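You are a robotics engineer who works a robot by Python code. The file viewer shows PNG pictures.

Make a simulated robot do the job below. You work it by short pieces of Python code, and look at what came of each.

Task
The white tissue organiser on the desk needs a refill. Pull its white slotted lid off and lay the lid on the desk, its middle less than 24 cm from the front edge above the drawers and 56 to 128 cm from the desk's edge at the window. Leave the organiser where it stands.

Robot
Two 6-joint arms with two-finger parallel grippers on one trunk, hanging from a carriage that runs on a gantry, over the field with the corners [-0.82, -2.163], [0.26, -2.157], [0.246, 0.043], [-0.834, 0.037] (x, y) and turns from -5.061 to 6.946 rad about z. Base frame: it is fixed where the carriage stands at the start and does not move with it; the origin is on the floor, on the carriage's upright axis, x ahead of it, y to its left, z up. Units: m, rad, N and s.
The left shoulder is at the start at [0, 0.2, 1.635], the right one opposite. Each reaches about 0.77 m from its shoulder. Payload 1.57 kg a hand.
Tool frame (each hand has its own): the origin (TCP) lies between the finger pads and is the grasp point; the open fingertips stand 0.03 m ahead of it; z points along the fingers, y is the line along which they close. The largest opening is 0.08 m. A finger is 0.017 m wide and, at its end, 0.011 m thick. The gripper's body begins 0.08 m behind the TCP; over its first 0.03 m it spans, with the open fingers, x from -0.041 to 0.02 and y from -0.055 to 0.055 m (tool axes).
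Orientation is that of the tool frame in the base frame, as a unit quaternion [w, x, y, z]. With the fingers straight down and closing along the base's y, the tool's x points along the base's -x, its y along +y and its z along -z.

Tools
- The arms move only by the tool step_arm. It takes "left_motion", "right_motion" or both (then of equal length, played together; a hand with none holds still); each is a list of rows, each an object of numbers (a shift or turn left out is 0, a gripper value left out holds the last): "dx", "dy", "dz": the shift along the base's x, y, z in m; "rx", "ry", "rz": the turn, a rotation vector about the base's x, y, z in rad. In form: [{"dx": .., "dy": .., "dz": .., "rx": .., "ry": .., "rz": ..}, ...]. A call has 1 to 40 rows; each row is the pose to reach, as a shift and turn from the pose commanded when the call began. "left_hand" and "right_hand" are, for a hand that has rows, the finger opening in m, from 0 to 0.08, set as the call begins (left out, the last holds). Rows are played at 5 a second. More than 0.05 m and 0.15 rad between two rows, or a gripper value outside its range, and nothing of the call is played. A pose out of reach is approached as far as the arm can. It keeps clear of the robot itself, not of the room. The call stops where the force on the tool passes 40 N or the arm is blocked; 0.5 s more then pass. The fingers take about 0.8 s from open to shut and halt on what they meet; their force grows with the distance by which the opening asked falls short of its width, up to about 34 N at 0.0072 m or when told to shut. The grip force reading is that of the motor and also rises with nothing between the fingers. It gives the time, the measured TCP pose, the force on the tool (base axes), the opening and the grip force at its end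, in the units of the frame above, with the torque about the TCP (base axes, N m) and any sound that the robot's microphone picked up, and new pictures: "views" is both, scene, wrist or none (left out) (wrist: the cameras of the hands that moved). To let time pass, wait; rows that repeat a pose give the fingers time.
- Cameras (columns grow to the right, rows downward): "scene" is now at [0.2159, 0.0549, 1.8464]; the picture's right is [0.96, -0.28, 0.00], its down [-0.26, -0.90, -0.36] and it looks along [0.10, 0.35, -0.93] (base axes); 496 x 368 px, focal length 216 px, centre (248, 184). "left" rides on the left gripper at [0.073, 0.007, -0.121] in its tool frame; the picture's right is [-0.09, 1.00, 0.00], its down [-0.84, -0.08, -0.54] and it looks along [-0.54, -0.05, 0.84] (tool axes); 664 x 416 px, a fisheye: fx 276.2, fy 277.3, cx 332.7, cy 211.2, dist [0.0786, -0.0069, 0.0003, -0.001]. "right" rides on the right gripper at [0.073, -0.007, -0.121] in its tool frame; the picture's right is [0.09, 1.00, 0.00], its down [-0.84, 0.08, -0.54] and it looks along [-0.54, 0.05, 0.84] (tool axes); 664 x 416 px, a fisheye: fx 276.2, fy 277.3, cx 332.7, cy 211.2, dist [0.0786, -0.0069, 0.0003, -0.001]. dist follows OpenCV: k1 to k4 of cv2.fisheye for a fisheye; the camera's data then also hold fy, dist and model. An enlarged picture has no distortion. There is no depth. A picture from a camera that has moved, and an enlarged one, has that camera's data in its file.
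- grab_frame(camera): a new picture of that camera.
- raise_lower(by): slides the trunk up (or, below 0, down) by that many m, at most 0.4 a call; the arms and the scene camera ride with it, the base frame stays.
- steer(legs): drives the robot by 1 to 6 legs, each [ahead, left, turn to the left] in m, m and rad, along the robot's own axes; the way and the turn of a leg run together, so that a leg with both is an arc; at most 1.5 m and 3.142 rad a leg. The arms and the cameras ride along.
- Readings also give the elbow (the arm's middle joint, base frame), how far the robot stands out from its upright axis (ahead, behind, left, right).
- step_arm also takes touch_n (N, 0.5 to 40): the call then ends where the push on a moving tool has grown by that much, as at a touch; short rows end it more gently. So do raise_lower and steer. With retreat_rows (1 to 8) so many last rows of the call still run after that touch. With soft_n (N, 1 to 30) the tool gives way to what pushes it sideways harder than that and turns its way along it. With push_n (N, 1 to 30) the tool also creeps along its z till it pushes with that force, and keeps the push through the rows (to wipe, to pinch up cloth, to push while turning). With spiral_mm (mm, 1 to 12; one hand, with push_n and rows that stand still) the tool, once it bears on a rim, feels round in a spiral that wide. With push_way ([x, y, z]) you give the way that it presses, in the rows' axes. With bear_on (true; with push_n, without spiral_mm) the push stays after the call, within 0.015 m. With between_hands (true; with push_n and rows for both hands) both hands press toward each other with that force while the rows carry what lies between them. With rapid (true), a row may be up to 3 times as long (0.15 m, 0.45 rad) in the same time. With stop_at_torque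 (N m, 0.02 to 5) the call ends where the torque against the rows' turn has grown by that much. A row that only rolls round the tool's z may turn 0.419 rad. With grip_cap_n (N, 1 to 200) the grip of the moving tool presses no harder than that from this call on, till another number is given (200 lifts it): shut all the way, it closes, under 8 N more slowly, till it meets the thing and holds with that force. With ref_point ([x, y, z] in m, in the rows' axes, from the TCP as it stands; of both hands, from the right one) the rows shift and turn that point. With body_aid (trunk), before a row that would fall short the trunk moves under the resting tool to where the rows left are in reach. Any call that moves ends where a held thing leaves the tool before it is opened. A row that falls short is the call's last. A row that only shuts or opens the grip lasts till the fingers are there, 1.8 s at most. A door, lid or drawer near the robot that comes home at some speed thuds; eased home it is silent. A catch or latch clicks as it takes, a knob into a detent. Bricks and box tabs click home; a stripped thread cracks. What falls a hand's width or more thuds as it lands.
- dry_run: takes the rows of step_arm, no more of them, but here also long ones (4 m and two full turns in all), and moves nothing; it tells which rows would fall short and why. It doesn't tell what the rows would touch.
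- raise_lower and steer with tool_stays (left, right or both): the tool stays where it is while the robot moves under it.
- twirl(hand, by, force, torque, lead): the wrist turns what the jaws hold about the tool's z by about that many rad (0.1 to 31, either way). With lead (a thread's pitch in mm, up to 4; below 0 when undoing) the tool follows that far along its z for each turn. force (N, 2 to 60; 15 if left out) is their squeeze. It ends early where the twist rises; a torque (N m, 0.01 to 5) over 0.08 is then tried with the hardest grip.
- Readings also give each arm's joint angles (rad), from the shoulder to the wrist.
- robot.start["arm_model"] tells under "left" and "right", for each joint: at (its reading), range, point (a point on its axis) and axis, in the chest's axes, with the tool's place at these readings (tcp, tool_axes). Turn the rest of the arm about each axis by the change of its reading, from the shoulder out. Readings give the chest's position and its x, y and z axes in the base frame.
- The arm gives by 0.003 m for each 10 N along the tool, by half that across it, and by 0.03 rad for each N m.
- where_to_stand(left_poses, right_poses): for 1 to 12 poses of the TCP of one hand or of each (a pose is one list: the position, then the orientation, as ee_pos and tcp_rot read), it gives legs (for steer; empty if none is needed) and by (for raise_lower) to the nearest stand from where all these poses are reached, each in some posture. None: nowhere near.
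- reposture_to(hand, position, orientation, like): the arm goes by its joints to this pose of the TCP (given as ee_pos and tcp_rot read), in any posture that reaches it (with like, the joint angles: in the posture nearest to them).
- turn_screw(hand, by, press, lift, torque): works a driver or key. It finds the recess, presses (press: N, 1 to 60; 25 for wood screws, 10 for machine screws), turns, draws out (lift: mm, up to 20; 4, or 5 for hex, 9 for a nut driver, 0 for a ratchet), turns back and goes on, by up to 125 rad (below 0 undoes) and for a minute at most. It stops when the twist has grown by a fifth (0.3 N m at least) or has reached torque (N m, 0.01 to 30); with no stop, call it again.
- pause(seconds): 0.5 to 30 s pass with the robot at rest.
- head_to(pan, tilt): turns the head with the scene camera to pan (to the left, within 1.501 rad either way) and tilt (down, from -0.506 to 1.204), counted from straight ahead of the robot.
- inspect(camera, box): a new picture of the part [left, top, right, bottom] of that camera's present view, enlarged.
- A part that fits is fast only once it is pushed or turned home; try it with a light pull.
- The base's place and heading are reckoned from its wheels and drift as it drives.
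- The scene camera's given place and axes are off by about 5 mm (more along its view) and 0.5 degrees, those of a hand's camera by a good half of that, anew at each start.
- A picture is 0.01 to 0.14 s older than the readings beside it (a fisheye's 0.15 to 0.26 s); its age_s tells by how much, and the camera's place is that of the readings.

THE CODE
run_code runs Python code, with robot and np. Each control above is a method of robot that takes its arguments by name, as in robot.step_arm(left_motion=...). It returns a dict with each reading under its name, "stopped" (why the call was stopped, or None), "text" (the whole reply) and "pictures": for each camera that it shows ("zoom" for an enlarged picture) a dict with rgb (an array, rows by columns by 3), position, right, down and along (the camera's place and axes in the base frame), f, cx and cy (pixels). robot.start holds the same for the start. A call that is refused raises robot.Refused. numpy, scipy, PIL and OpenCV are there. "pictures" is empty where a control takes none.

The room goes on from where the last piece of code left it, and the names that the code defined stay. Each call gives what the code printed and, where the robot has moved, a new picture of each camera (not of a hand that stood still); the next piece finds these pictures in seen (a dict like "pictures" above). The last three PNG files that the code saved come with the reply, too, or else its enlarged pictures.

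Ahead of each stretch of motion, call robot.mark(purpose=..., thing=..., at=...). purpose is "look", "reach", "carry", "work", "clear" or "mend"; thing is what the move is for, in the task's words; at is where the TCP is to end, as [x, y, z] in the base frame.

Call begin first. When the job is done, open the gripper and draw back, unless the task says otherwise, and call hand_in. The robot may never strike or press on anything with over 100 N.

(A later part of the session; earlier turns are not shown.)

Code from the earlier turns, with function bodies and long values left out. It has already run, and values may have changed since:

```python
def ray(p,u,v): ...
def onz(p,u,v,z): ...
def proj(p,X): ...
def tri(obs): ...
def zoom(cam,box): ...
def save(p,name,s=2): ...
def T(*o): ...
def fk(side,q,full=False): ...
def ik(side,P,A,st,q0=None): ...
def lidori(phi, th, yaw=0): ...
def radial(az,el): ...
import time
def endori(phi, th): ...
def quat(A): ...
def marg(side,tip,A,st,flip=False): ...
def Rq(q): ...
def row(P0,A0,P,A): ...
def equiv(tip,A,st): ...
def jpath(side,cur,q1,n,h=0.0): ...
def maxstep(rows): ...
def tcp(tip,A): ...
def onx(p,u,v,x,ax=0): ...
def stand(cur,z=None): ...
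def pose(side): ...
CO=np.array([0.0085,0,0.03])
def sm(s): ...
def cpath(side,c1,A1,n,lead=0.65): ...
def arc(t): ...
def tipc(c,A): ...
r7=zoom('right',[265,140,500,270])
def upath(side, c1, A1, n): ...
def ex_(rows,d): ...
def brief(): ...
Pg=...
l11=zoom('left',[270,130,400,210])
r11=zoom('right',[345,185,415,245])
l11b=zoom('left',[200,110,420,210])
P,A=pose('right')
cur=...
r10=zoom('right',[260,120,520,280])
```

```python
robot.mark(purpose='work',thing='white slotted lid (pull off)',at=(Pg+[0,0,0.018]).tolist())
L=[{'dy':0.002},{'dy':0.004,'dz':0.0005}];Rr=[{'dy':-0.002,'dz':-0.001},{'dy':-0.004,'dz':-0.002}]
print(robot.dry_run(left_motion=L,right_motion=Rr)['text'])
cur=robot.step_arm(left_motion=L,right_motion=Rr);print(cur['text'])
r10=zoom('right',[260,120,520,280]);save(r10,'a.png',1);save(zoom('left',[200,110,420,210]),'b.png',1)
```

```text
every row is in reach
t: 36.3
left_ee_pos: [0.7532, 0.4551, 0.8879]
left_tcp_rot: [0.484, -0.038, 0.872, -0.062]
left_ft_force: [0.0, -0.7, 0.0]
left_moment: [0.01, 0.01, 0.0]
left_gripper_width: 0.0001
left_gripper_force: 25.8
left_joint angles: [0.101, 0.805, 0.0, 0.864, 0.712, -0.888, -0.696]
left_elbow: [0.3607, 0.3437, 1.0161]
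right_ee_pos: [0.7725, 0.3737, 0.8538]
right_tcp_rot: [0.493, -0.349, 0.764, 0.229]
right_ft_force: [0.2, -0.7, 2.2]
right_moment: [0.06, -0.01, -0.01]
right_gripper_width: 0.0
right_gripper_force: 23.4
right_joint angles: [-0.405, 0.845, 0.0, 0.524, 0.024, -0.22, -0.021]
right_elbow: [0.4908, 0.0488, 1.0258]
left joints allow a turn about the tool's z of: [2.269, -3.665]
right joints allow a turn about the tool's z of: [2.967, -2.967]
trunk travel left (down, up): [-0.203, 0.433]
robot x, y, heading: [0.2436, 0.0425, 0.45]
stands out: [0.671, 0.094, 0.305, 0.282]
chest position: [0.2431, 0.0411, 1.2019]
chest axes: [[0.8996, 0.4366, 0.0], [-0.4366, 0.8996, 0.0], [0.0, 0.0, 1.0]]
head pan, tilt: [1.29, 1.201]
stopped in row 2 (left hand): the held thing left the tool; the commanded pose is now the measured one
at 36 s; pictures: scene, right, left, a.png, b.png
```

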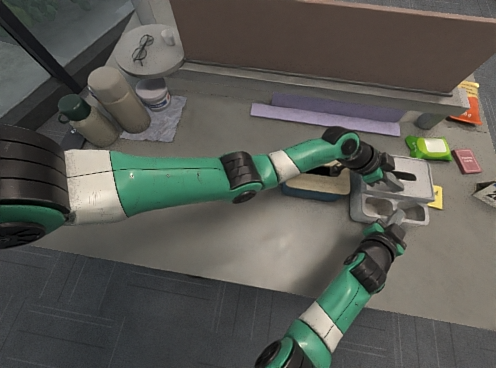

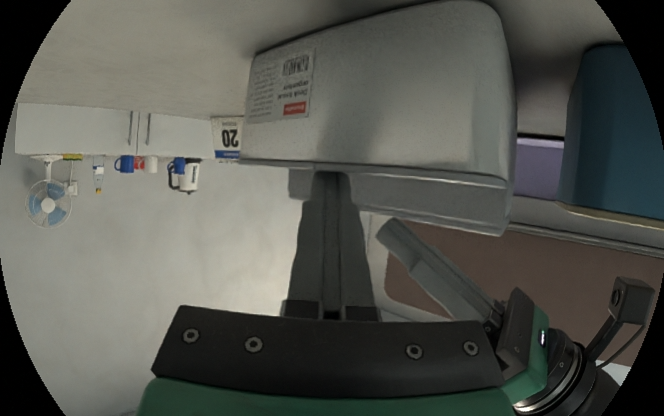

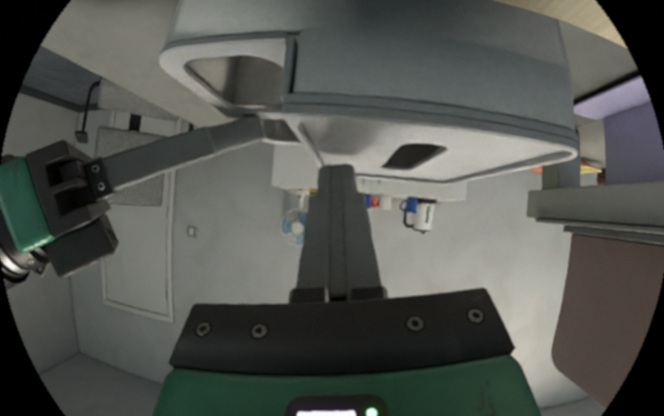

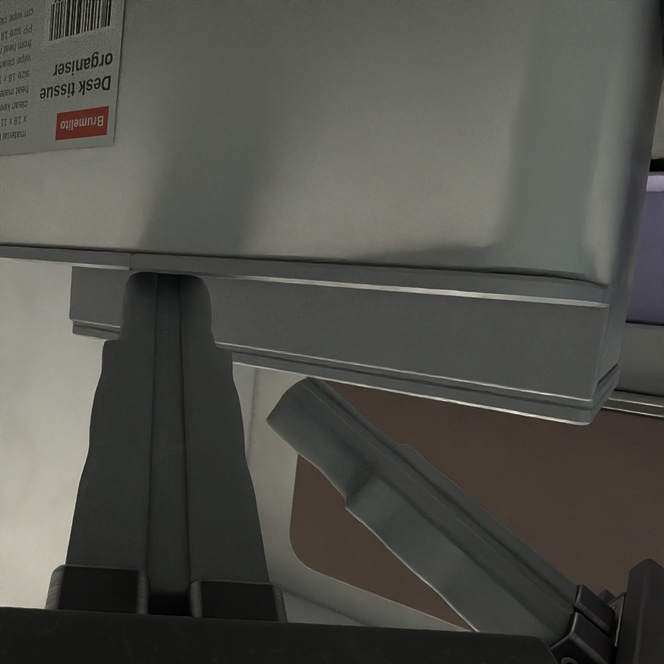

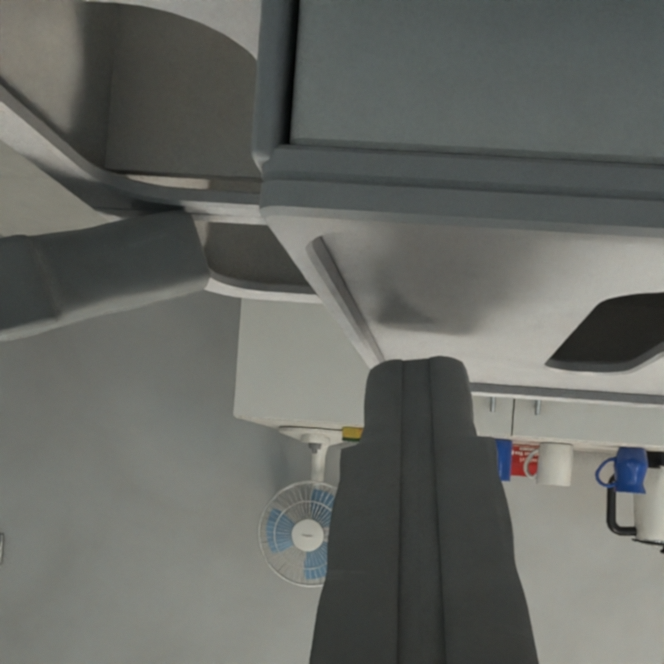

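```python
l12=zoom('left',[260,70,460,200]);r12=zoom('right',[270,140,530,270]);save(l12,'a.png',2);save(r12,'b.png',2)
s12=zoom('scene',[340,145,445,235]);save(s12,'c.png',2)
t0=time.time()
for nm,cl,cr,azs in (('corner',[0.718,0.426,0.858],[0.702,0.403,0.82],(65,75)),('mid',[0.775,0.426,0.858],[0.783,0.40,0.82],(52,))):
 for phi in (45,50,55):
  for az in azs:
   for el in (30,38):
    A=lidori(phi,0);B=radial(az,el);best=[]
    for h in np.arange(0.45,0.86,0.05):
     for z in np.arange(1.14,1.34,0.015):
      s_=(0.2425,0.041,h,z)
      ms=[marg('left',tipc(np.array(cl)+[0,0.015,0],A),A,s_),marg('left',tipc(np.array(cl)+[0,0,0.02],A),A,s_),marg('right',tipc(cr,B),B,s_),marg('right',tipc(np.array(cr)+[0,0,0.025],B),B,s_)]
      best.append((min(min(m[0]/0.02,m[1]/0.08) for m in ms),h,z))
    print(nm,phi,az,el,np.round(max(best),3))
print(time.time()-t0)
```

```text
corner 45 65 30 [0.318 0.6   1.29 ]
corner 45 65 38 [0.318 0.6   1.29 ]
corner 45 75 30 [0.206 0.65  1.275]
corner 45 75 38 [0.206 0.65  1.275]
corner 50 65 30 [0.642 0.6   1.275]
corner 50 65 38 [0.642 0.6   1.275]
corner 50 75 30 [0.454 0.65  1.275]
corner 50 75 38 [0.454 0.65  1.275]
corner 55 65 30 [0.938 0.6   1.26 ]
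corner 55 65 38 [0.938 0.6   1.26 ]
corner 55 75 30 [0.937 0.65  1.26 ]
corner 55 75 38 [0.937 0.65  1.26 ]
mid 45 52 30 [-0.599  0.55   1.2  ]
mid 45 52 38 [-0.599  0.55   1.2  ]
mid 50 52 30 [0.277 0.55  1.215]
mid 50 52 38 [0.081 0.6   1.2  ]
mid 55 52 30 [0.628 0.55  1.2  ]
mid 55 52 38 [0.59  0.6   1.185]
0.13386821746826172
at 36 s; pictures: a.png, b.png, c.png
```

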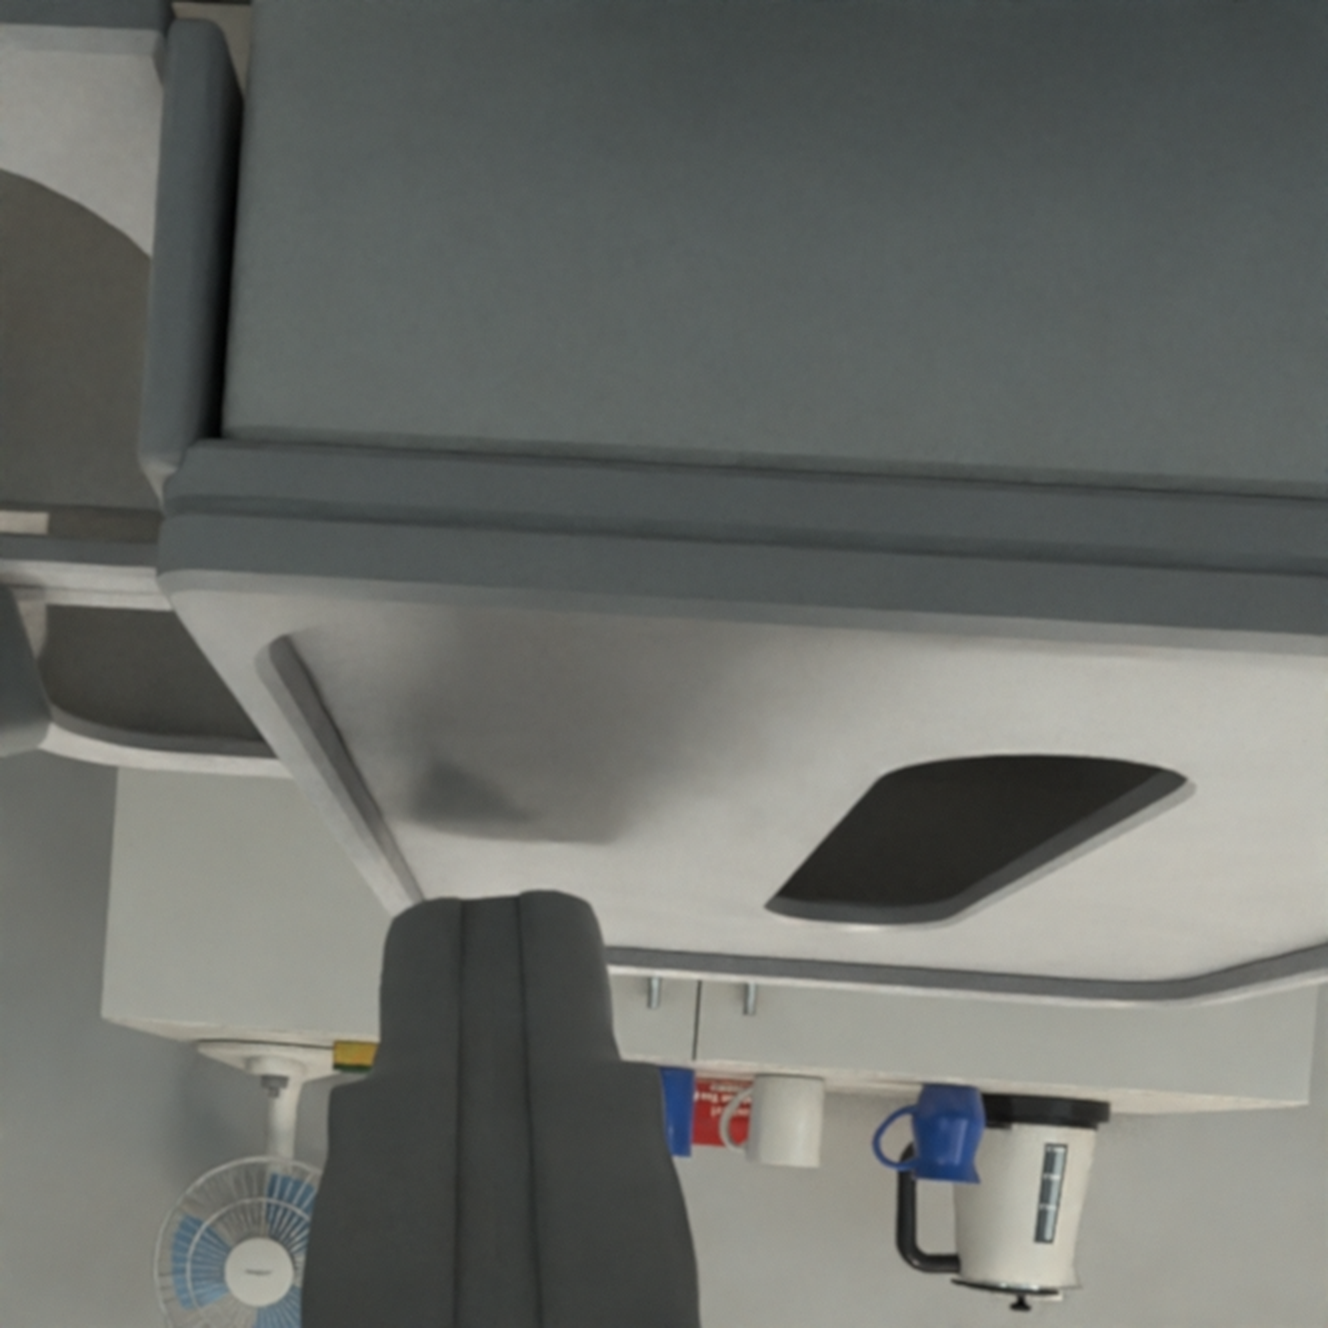

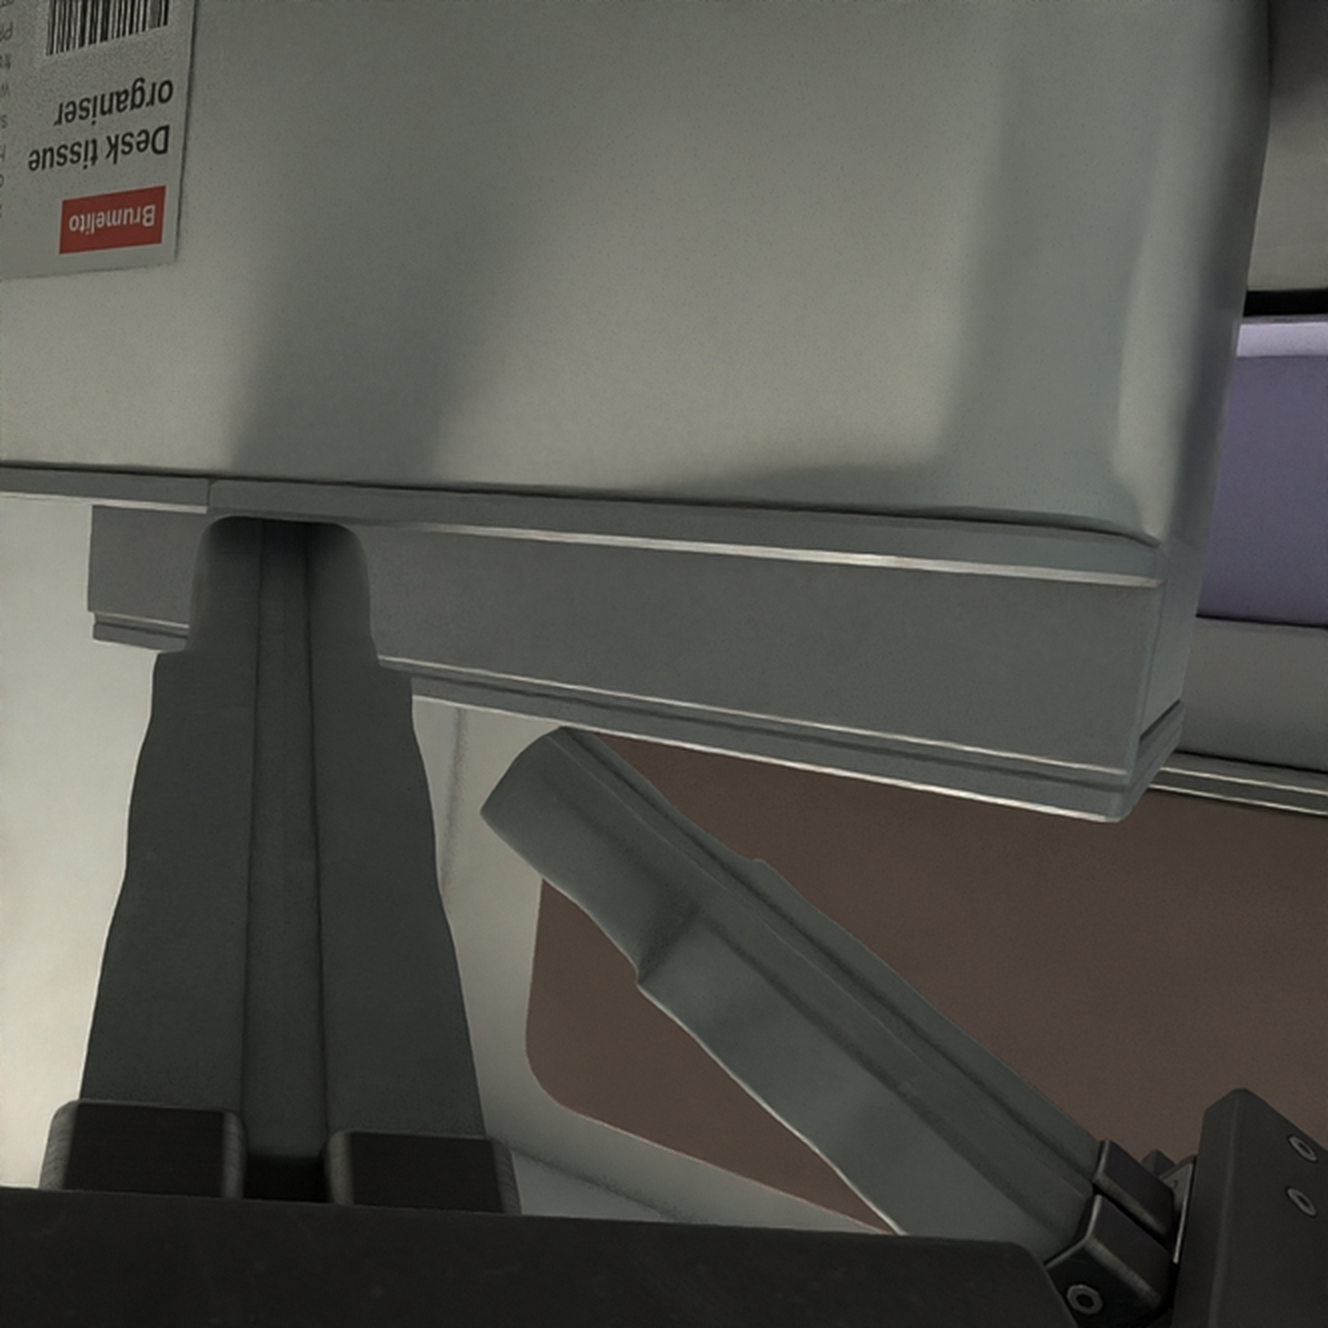

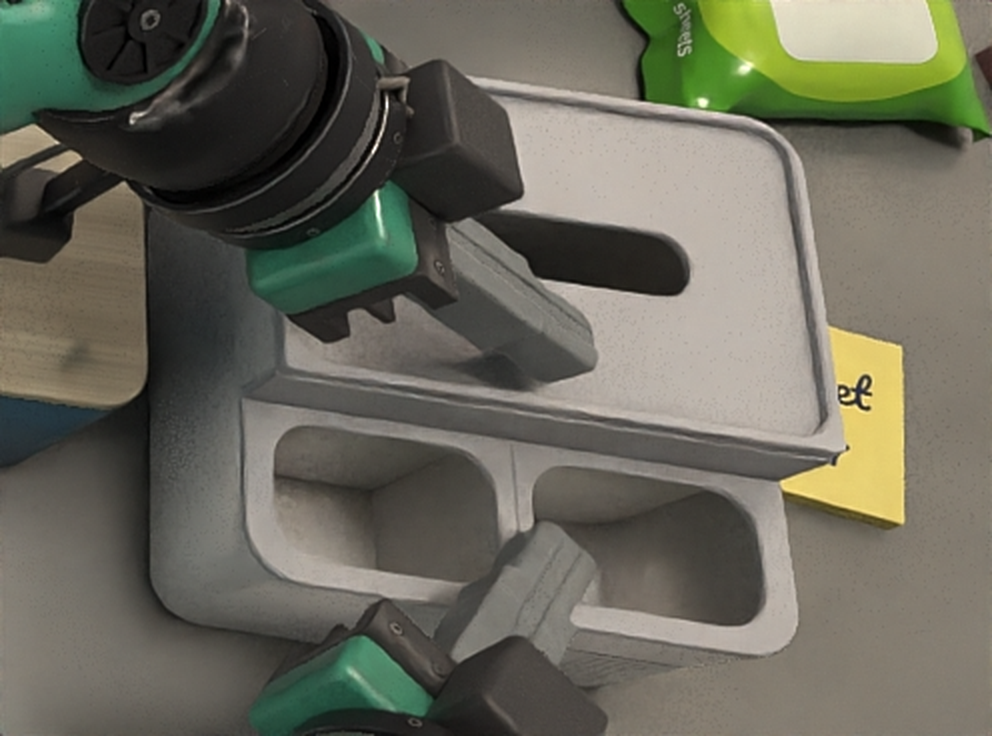

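```python
print('FL',T((l12,158,572),(r12,1120,818)),'FR',onx(r12,94/2,640/2,0.877),onx(r7,75/2,670/2,0.877))
print([onz(l12,u/2,v/2,0.8615) for u,v in[(160,588),(290,775),(392,913),(256,660),(405,905)]],[onz(l12,u/2,v/2,0.858) for u,v in[(885,775),(765,906)]])
P,A=pose('left');print(P+A@CO,2*proj(l12,P+A@CO));P,A=pose('right');print(P+A@CO,2*proj(r12,P+A@CO))
cl,cr=np.array([0.718,0.426,0.858]),np.array([0.702,0.403,0.82])
for phi in (58,60,62):
  for z in (1.202,1.215,1.23):
    A=lidori(phi,0);B=radial(68,33);s_=stand(cur,z)
    print(phi,z,np.round([marg('left',tipc(cl+[0,0.013,0.01],A),A,s_),marg('left',tipc(cl+[0,0,0.015],A),A,s_),marg('right',tipc(cr,B),B,s_),marg('right',tipc(cr+[0,0,0.025],B),B,s_)],3).tolist())
```

```text
FL (array([0.6947, 0.4402, 0.8651]), [0.0021373191816507343, 0.00213731918165076]) FR [0.877  0.4407 0.8683] [0.877  0.4366 0.866 ]
[array([0.7013, 0.4389, 0.8615]), array([0.7464, 0.4391, 0.8615]), array([0.8262, 0.4401, 0.8615]), array([0.714 , 0.442 , 0.8615]), array([0.818 , 0.4425, 0.8615])] [array([0.7494, 0.4879, 0.858 ]), array([0.8237, 0.4881, 0.858 ])]
[0.7742 0.4519 0.8651] [459.732  881.8956]
[0.788  0.3919 0.8338] [294.629  475.9912]
58 1.202 [[0.087, -0.108], [0.095, -0.127], [0.03, 0.274], [0.041, 0.172]]
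58 1.215 [[0.081, -0.067], [0.09, -0.085], [0.024, 0.331], [0.035, 0.223]]
58 1.23 [[0.075, -0.018], [0.083, -0.036], [0.016, 0.405], [0.028, 0.287]]
60 1.202 [[0.087, -0.069], [0.096, -0.086], [0.03, 0.274], [0.041, 0.172]]
60 1.215 [[0.082, -0.028], [0.09, -0.044], [0.024, 0.331], [0.035, 0.223]]
60 1.23 [[0.075, 0.021], [0.083, 0.004], [0.016, 0.405], [0.028, 0.287]]
62 1.202 [[0.088, -0.028], [0.096, -0.044], [0.03, 0.274], [0.041, 0.172]]
62 1.215 [[0.081, 0.012], [0.09, -0.003], [0.024, 0.331], [0.035, 0.223]]
62 1.23 [[0.074, 0.06], [0.083, 0.045], [0.016, 0.405], [0.028, 0.287]]
at 36 s; pictures: none, as the robot has not moved
```

```python
D=0.035;AL=lidori(61,0,0.3);AR=radial(68,32)
cL=np.array([0.720,0.438,0.869]);cR=np.array([0.699,0.403,0.843])
L=cpath('left',cL-[0,0,D],AL,8,0.8);Rr=cpath('right',cR-[0,0,D],AR,8,0.8)
dr=robot.dry_run(left_motion=L+[ex_(L,[0,0,-0.012]),ex_(L,[0,-0.014,-0.012]),ex_(L,[0,-0.014,-0.012]),ex_(L,[0,-0.010,0.006])],right_motion=Rr+[Rr[-1]]*2+[ex_(Rr,[0,0,-0.022])]*2)['text'];print(dr)
if 'every row' in dr:
    robot.mark(purpose='mend',thing='white slotted lid (grip anew at its corner)',at=(cL-AL@CO).tolist())
    cur=robot.raise_lower(by=D);brief()
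    L=cpath('left',cL,AL,8,0.8);Rr=cpath('right',cR,AR,8,0.8)
    cur=robot.step_arm(left_motion=L,right_motion=Rr,left_hand=0.016);print(cur['text'])
    for s in('left','right'): P,A=pose(s);print(P+A@CO)
    l13=zoom('left',[250,80,410,210]);r13=zoom('right',[250,130,410,270]);s13=zoom('scene',[310,165,400,240])
    save(l13,'a.png',2);save(r13,'b.png',2);save(s13,'c.png',2)
```

```text
every row is in reach
{'stopped': 'the held thing left the tool; the commanded pose is now the measured one', 'left_ee_pos': [0.7537, 0.456, 0.8891], 'left_ft_force': [0.4, 0.0, 0.0], 'left_moment': [-0.01, -0.01, -0.01], 'left_gripper_width': 0.0001, 'left_gripper_force': 25.9, 'right_ee_pos': [0.7728, 0.3738, 0.8541], 'right_ft_force': [-0.6, -0.1, 0.5], 'right_moment': [0.03, -0.01, -0.02], 'right_gripper_width': 0.0, 'right_gripper_force': 23.1}
t: 38.5
left_ee_pos: [0.7164, 0.4429, 0.8876]
left_tcp_rot: [0.503, -0.012, 0.864, -0.018]
left_ft_force: [-0.3, -0.4, 0.1]
left_moment: [0.02, 0.01, -0.01]
left_gripper_width: 0.0161
left_gripper_force: 0.0
left_joint angles: [0.105, 0.579, 0.0, 1.262, 0.616, -0.963, -0.644]
left_elbow: [0.3221, 0.3207, 0.9673]
left hand out of reach, approached as far as the arm can: row 5 (row 5: joint 5 at its end (1 is at the shoulder); short by 0.013 m and 0.035 rad)
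right_ee_pos: [0.7011, 0.3835, 0.8645]
right_tcp_rot: [0.414, -0.474, 0.73, 0.266]
right_ft_force: [0.6, -0.9, 0.2]
right_moment: [0.0, 0.0, 0.01]
right_gripper_width: 0.0
right_gripper_force: 23.2
right_joint angles: [-0.419, 0.677, 0.0, 1.004, 0.365, -0.703, -0.433]
right_elbow: [0.4688, 0.0258, 0.9865]
left joints allow a turn about the tool's z of: [2.269, -3.665]
right joints allow a turn about the tool's z of: [3.316, -2.443]
trunk travel left (down, up): [-0.202, 0.434]
robot x, y, heading: [0.2437, 0.0426, 0.45]
stands out: [0.636, 0.094, 0.3, 0.283]
chest position: [0.2436, 0.0413, 1.2024]
chest axes: [[0.8996, 0.4366, 0.0], [-0.4366, 0.8996, 0.0], [0.0, 0.0, 1.0]]
head pan, tilt: [1.29, 1.201]
[0.7383 0.442  0.8654]
[0.7099 0.4029 0.8417]
at 39 s; pictures: scene, right, left, a.png, b.png, c.png
```

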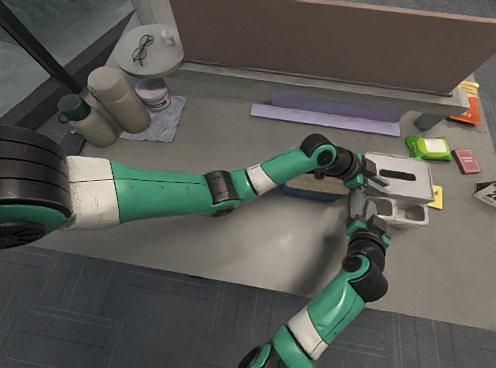

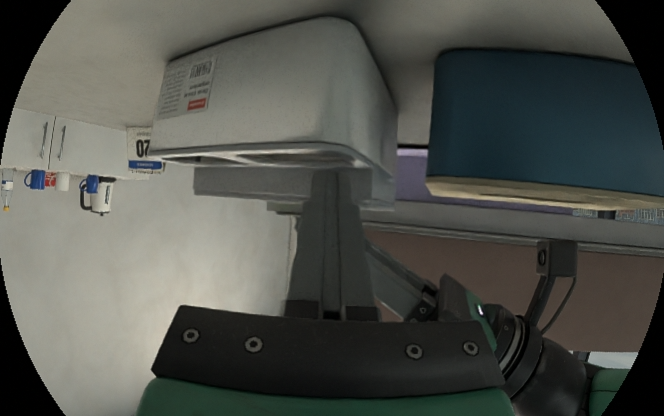

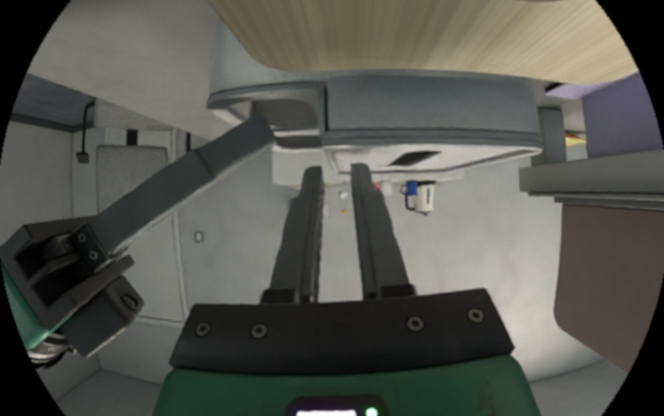

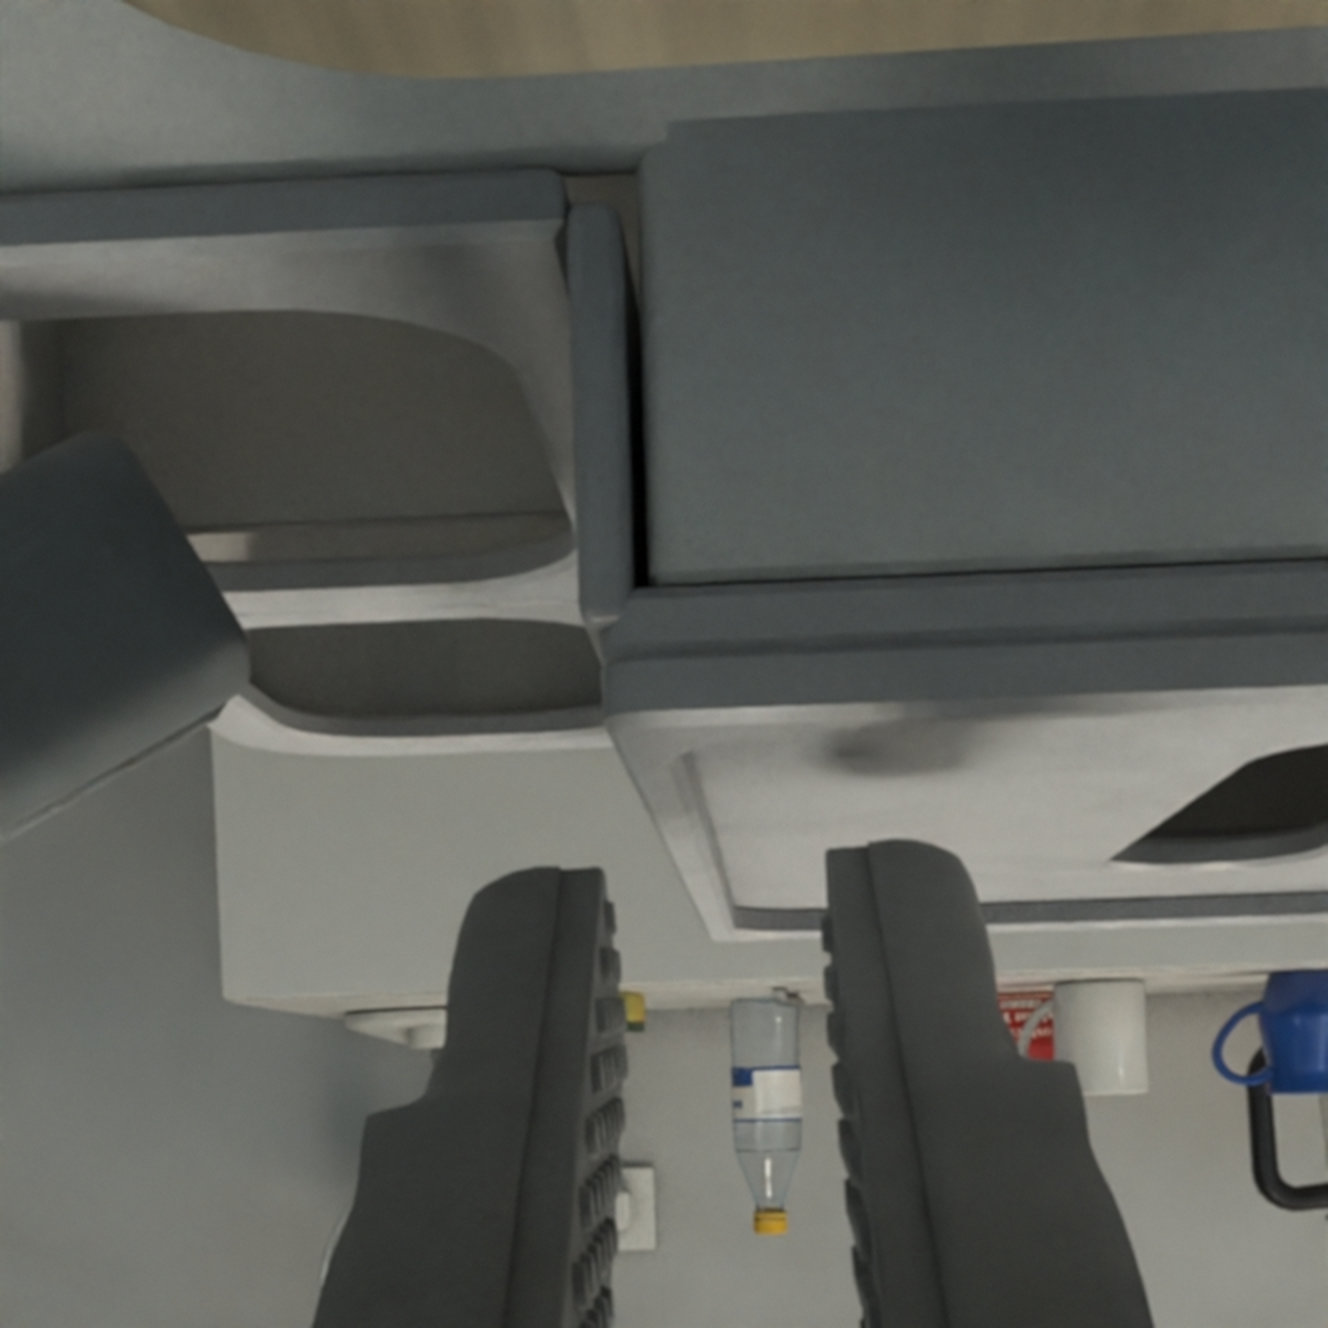

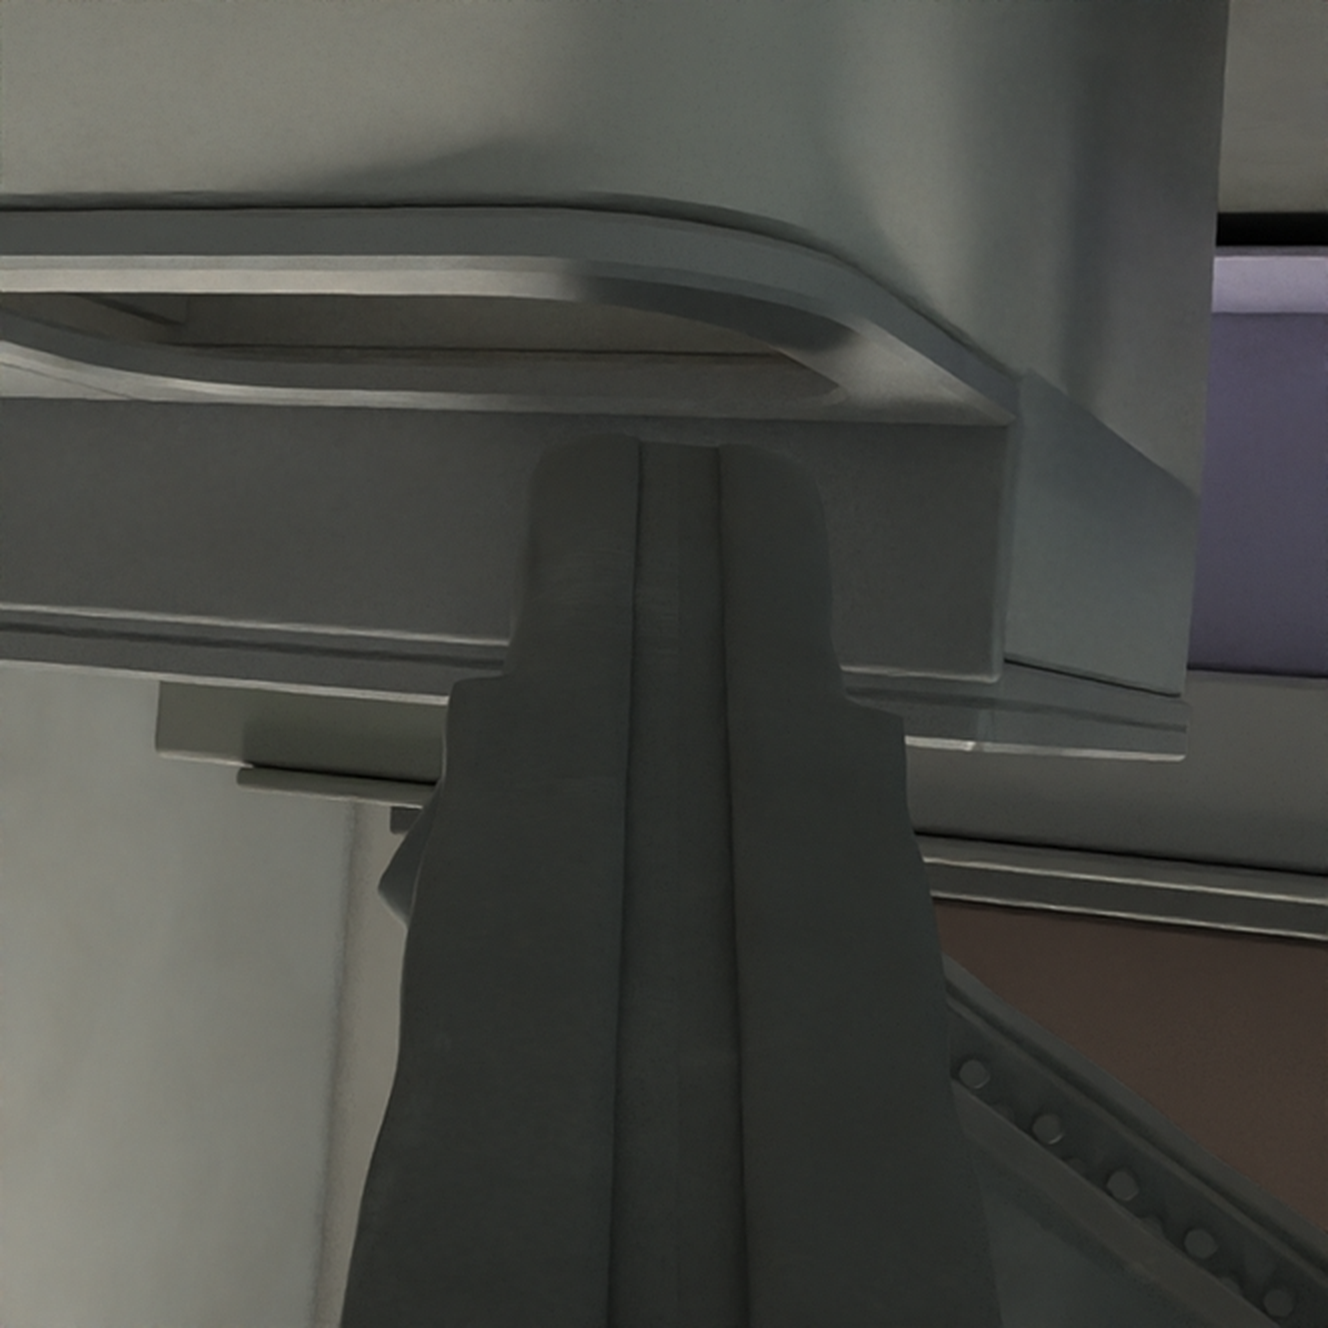

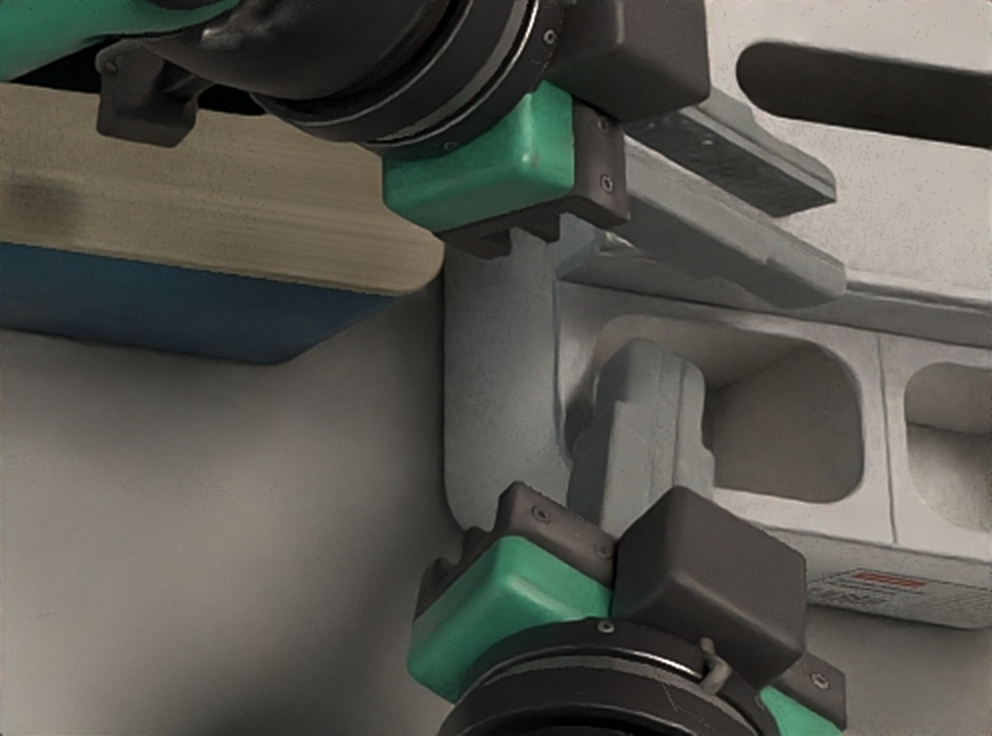

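```python
cur=robot.raise_lower(by=0.035,tool_stays='both');brief();print(cur['chest position'])
if cur['stopped'] is None:
    cL=np.array([0.720,0.438,0.8625]);cR=np.array([0.698,0.403,0.840])
    L=cpath('left',cL,AL,4,0.9);Rr=cpath('right',cR,AR,4,0.9)
    dr=robot.dry_run(left_motion=L,right_motion=Rr)['text'];print(dr)
    if 'every row' in dr:
        cur=robot.step_arm(left_motion=L,right_motion=Rr,touch_n=4);print(cur['text'])
        for s in('left','right'): P,A=pose(s);print(P+A@CO)
        l13=zoom('left',[260,100,400,210]);r13=zoom('right',[270,130,410,270]);s13=zoom('scene',[310,165,400,240])
        save(l13,'a.png',2);save(r13,'b.png',1);save(s13,'c.png',2)
```

```text
{'stopped': None, 'left_ee_pos': [0.7155, 0.443, 0.8869], 'left_ft_force': [-0.2, -0.1, 0.0], 'left_moment': [0.03, 0.02, 0.02], 'left_gripper_width': 0.0161, 'left_gripper_force': 0.1, 'right_ee_pos': [0.7017, 0.3834, 0.862], 'right_ft_force': [-0.6, 0.9, -0.5], 'right_moment': [0.0, -0.01, 0.03], 'right_gripper_width': 0.0, 'right_gripper_force': 23.7}
[0.2423, 0.0414, 1.2395]
every row is in reach
t: 41.1
left_ee_pos: [0.6993, 0.4399, 0.884]
left_tcp_rot: [0.507, -0.006, 0.862, 0.001]
left_ft_force: [-0.5, 0.5, 0.1]
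left_moment: [0.03, -0.04, -0.02]
left_gripper_width: 0.0161
left_gripper_force: 0.0
left_joint angles: [0.105, 0.489, 0.0, 1.253, 0.646, -0.86, -0.74]
left_elbow: [0.2999, 0.3106, 0.9875]
right_ee_pos: [0.6872, 0.3851, 0.864]
right_tcp_rot: [0.4, -0.487, 0.727, 0.272]
right_ft_force: [-0.4, 0.6, 0.3]
right_moment: [-0.02, 0.02, -0.01]
right_gripper_width: 0.0
right_gripper_force: 23.3
right_joint angles: [-0.428, 0.677, 0.0, 0.869, 0.459, -0.609, -0.545]
right_elbow: [0.4692, 0.0281, 1.0243]
left joints allow a turn about the tool's z of: [2.269, -3.665]
right joints allow a turn about the tool's z of: [3.491, -2.443]
trunk travel left (down, up): [-0.237, 0.399]
robot x, y, heading: [0.2437, 0.0426, 0.45]
stands out: [0.62, 0.094, 0.299, 0.283]
chest position: [0.2423, 0.0414, 1.2394]
chest axes: [[0.8996, 0.4366, 0.0], [-0.4366, 0.8996, 0.0], [0.0, -0.0001, 1.0]]
head pan, tilt: [1.29, 1.201]
[0.7214 0.4401 0.862 ]
[0.695  0.4045 0.8408]
at 41 s; pictures: scene, right, left, a.png, b.png, c.png
```

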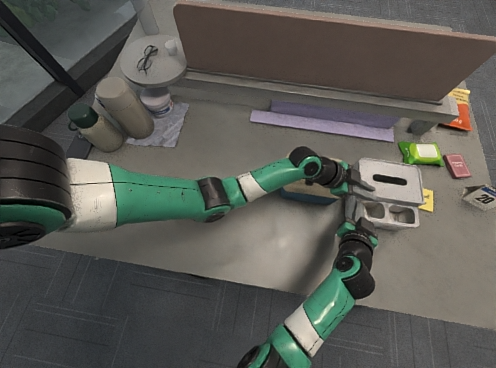

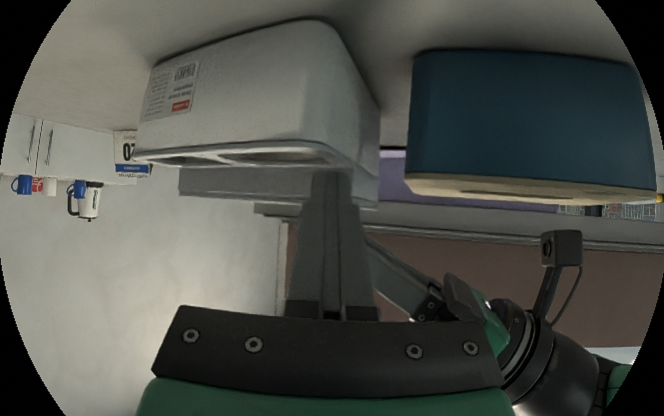

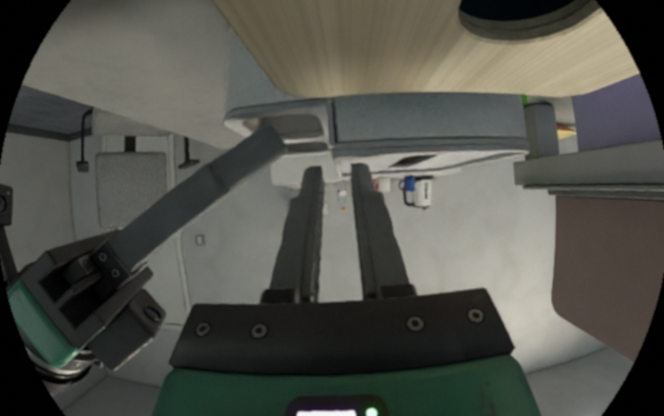

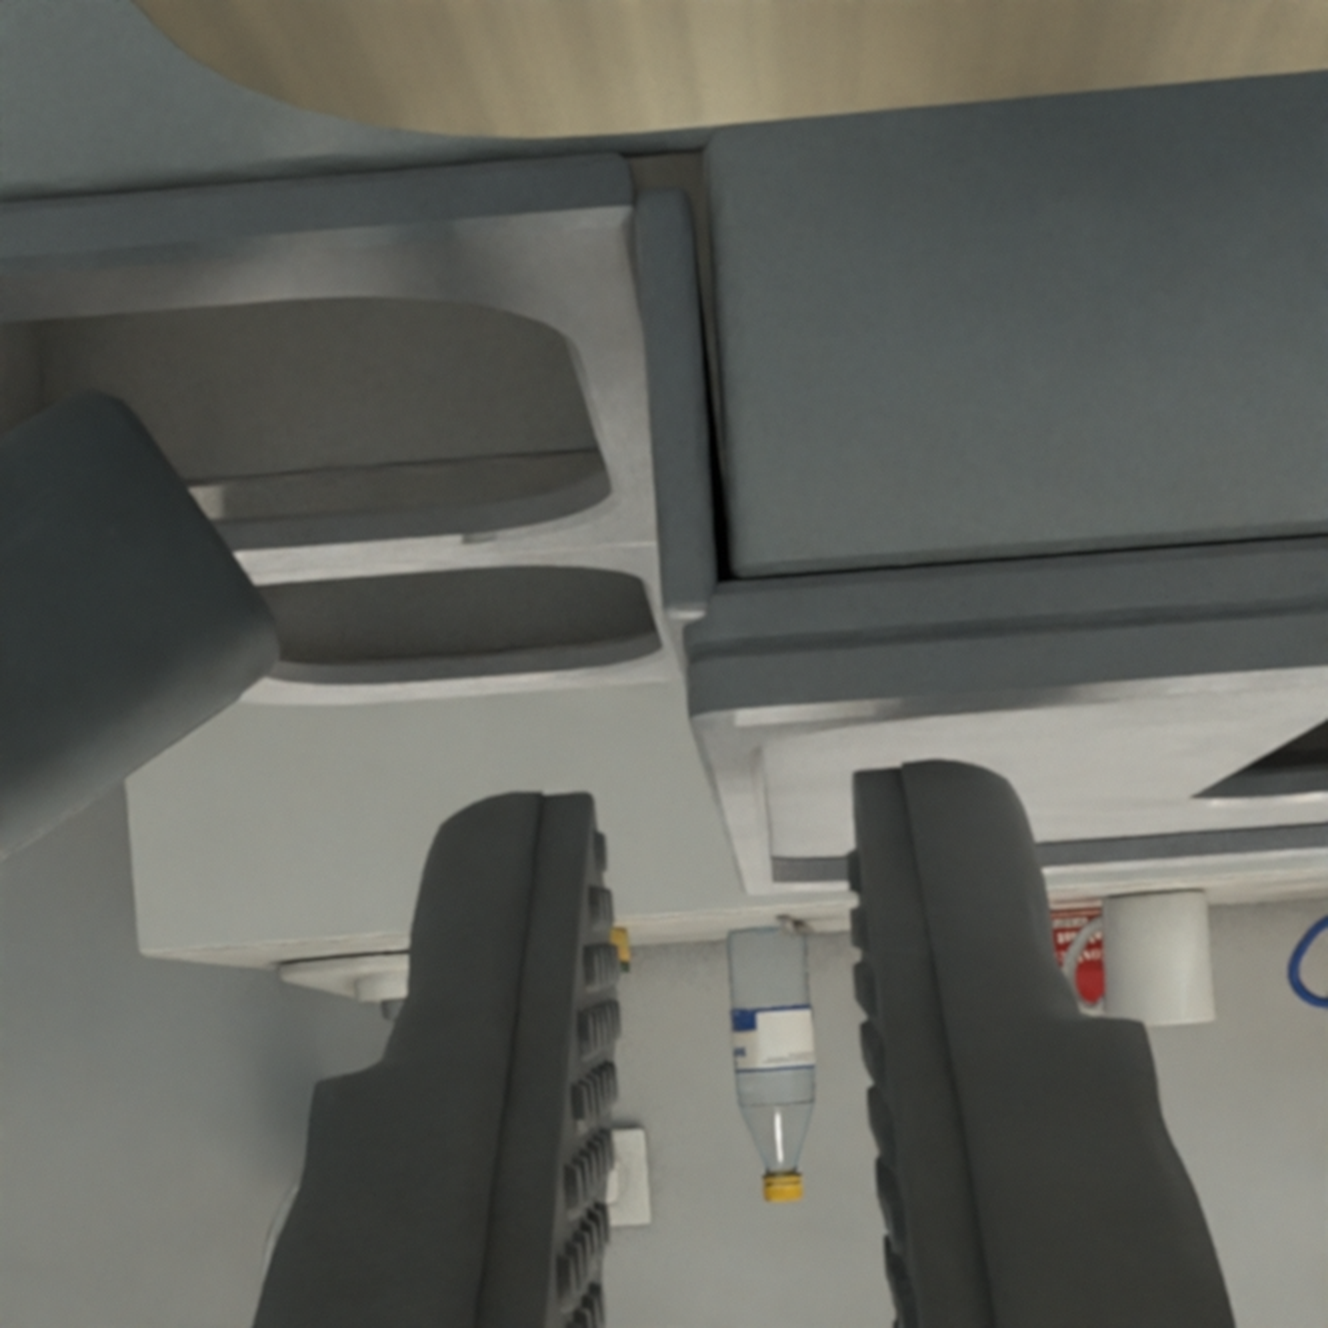

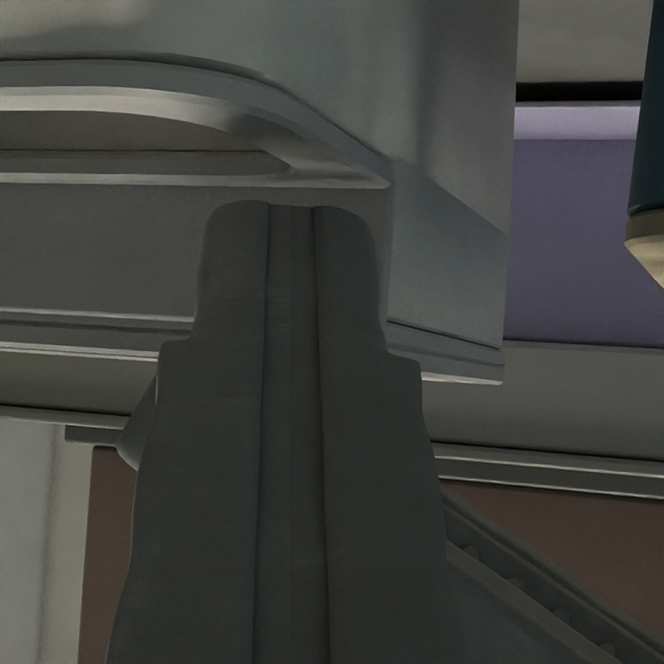

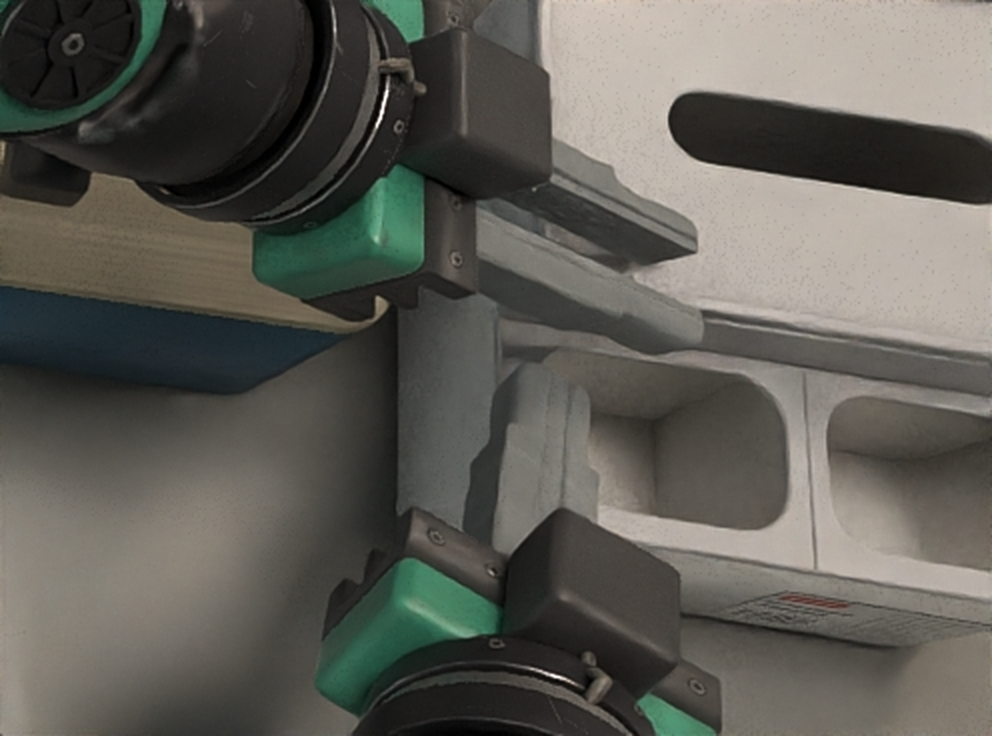

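```python
P,A=pose('left')
robot.mark(purpose='mend',thing='white slotted lid (grip anew at its corner)',at=(P+[0,0.0007,-0.005]).tolist())
cur=robot.step_arm(left_motion=[{'dy':0.0007,'dz':-0.0025},{'dy':0.0007,'dz':-0.0045},{'dy':0.0007,'dz':-0.0055}],touch_n=2.5);brief()
save(zoom('left',[290,120,380,200]),'a.png',1)
cur=robot.step_arm(left_motion=[{'dz':0.0}],left_hand=0.0);brief()
save(zoom('left',[290,120,380,200]),'b.png',1)
```

```text
{'stopped': None, 'left_ee_pos': [0.6988, 0.4394, 0.8809], 'left_ft_force': [-0.3, 0.4, 0.0], 'left_moment': [0.02, -0.02, 0.01], 'left_gripper_width': 0.0161, 'left_gripper_force': 0.1, 'right_ee_pos': [0.6872, 0.3851, 0.864], 'right_ft_force': [0.0, 0.8, 0.6], 'right_moment': [0.0, -0.01, 0.02], 'right_gripper_width': 0.0, 'right_gripper_force': 23.8}
{'stopped': None, 'left_ee_pos': [0.699, 0.4395, 0.8809], 'left_ft_force': [0.4, -0.1, 0.5], 'left_mean force': [0.1, -0.28, 0.71], 'left_moment': [-0.01, 0.01, 0.04], 'left_gripper_width': 0.0029, 'left_gripper_force': 33.7, 'right_ee_pos': [0.6872, 0.3851, 0.864], 'right_ft_force': [0.5, 0.5, -1.1], 'right_mean force': [-0.05, 0.05, -0.16], 'right_moment': [-0.02, 0.01, 0.04], 'right_gripper_width': 0.0, 'right_gripper_force': 23.3}
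at 43 s; pictures: scene, left, a.png, b.png
```

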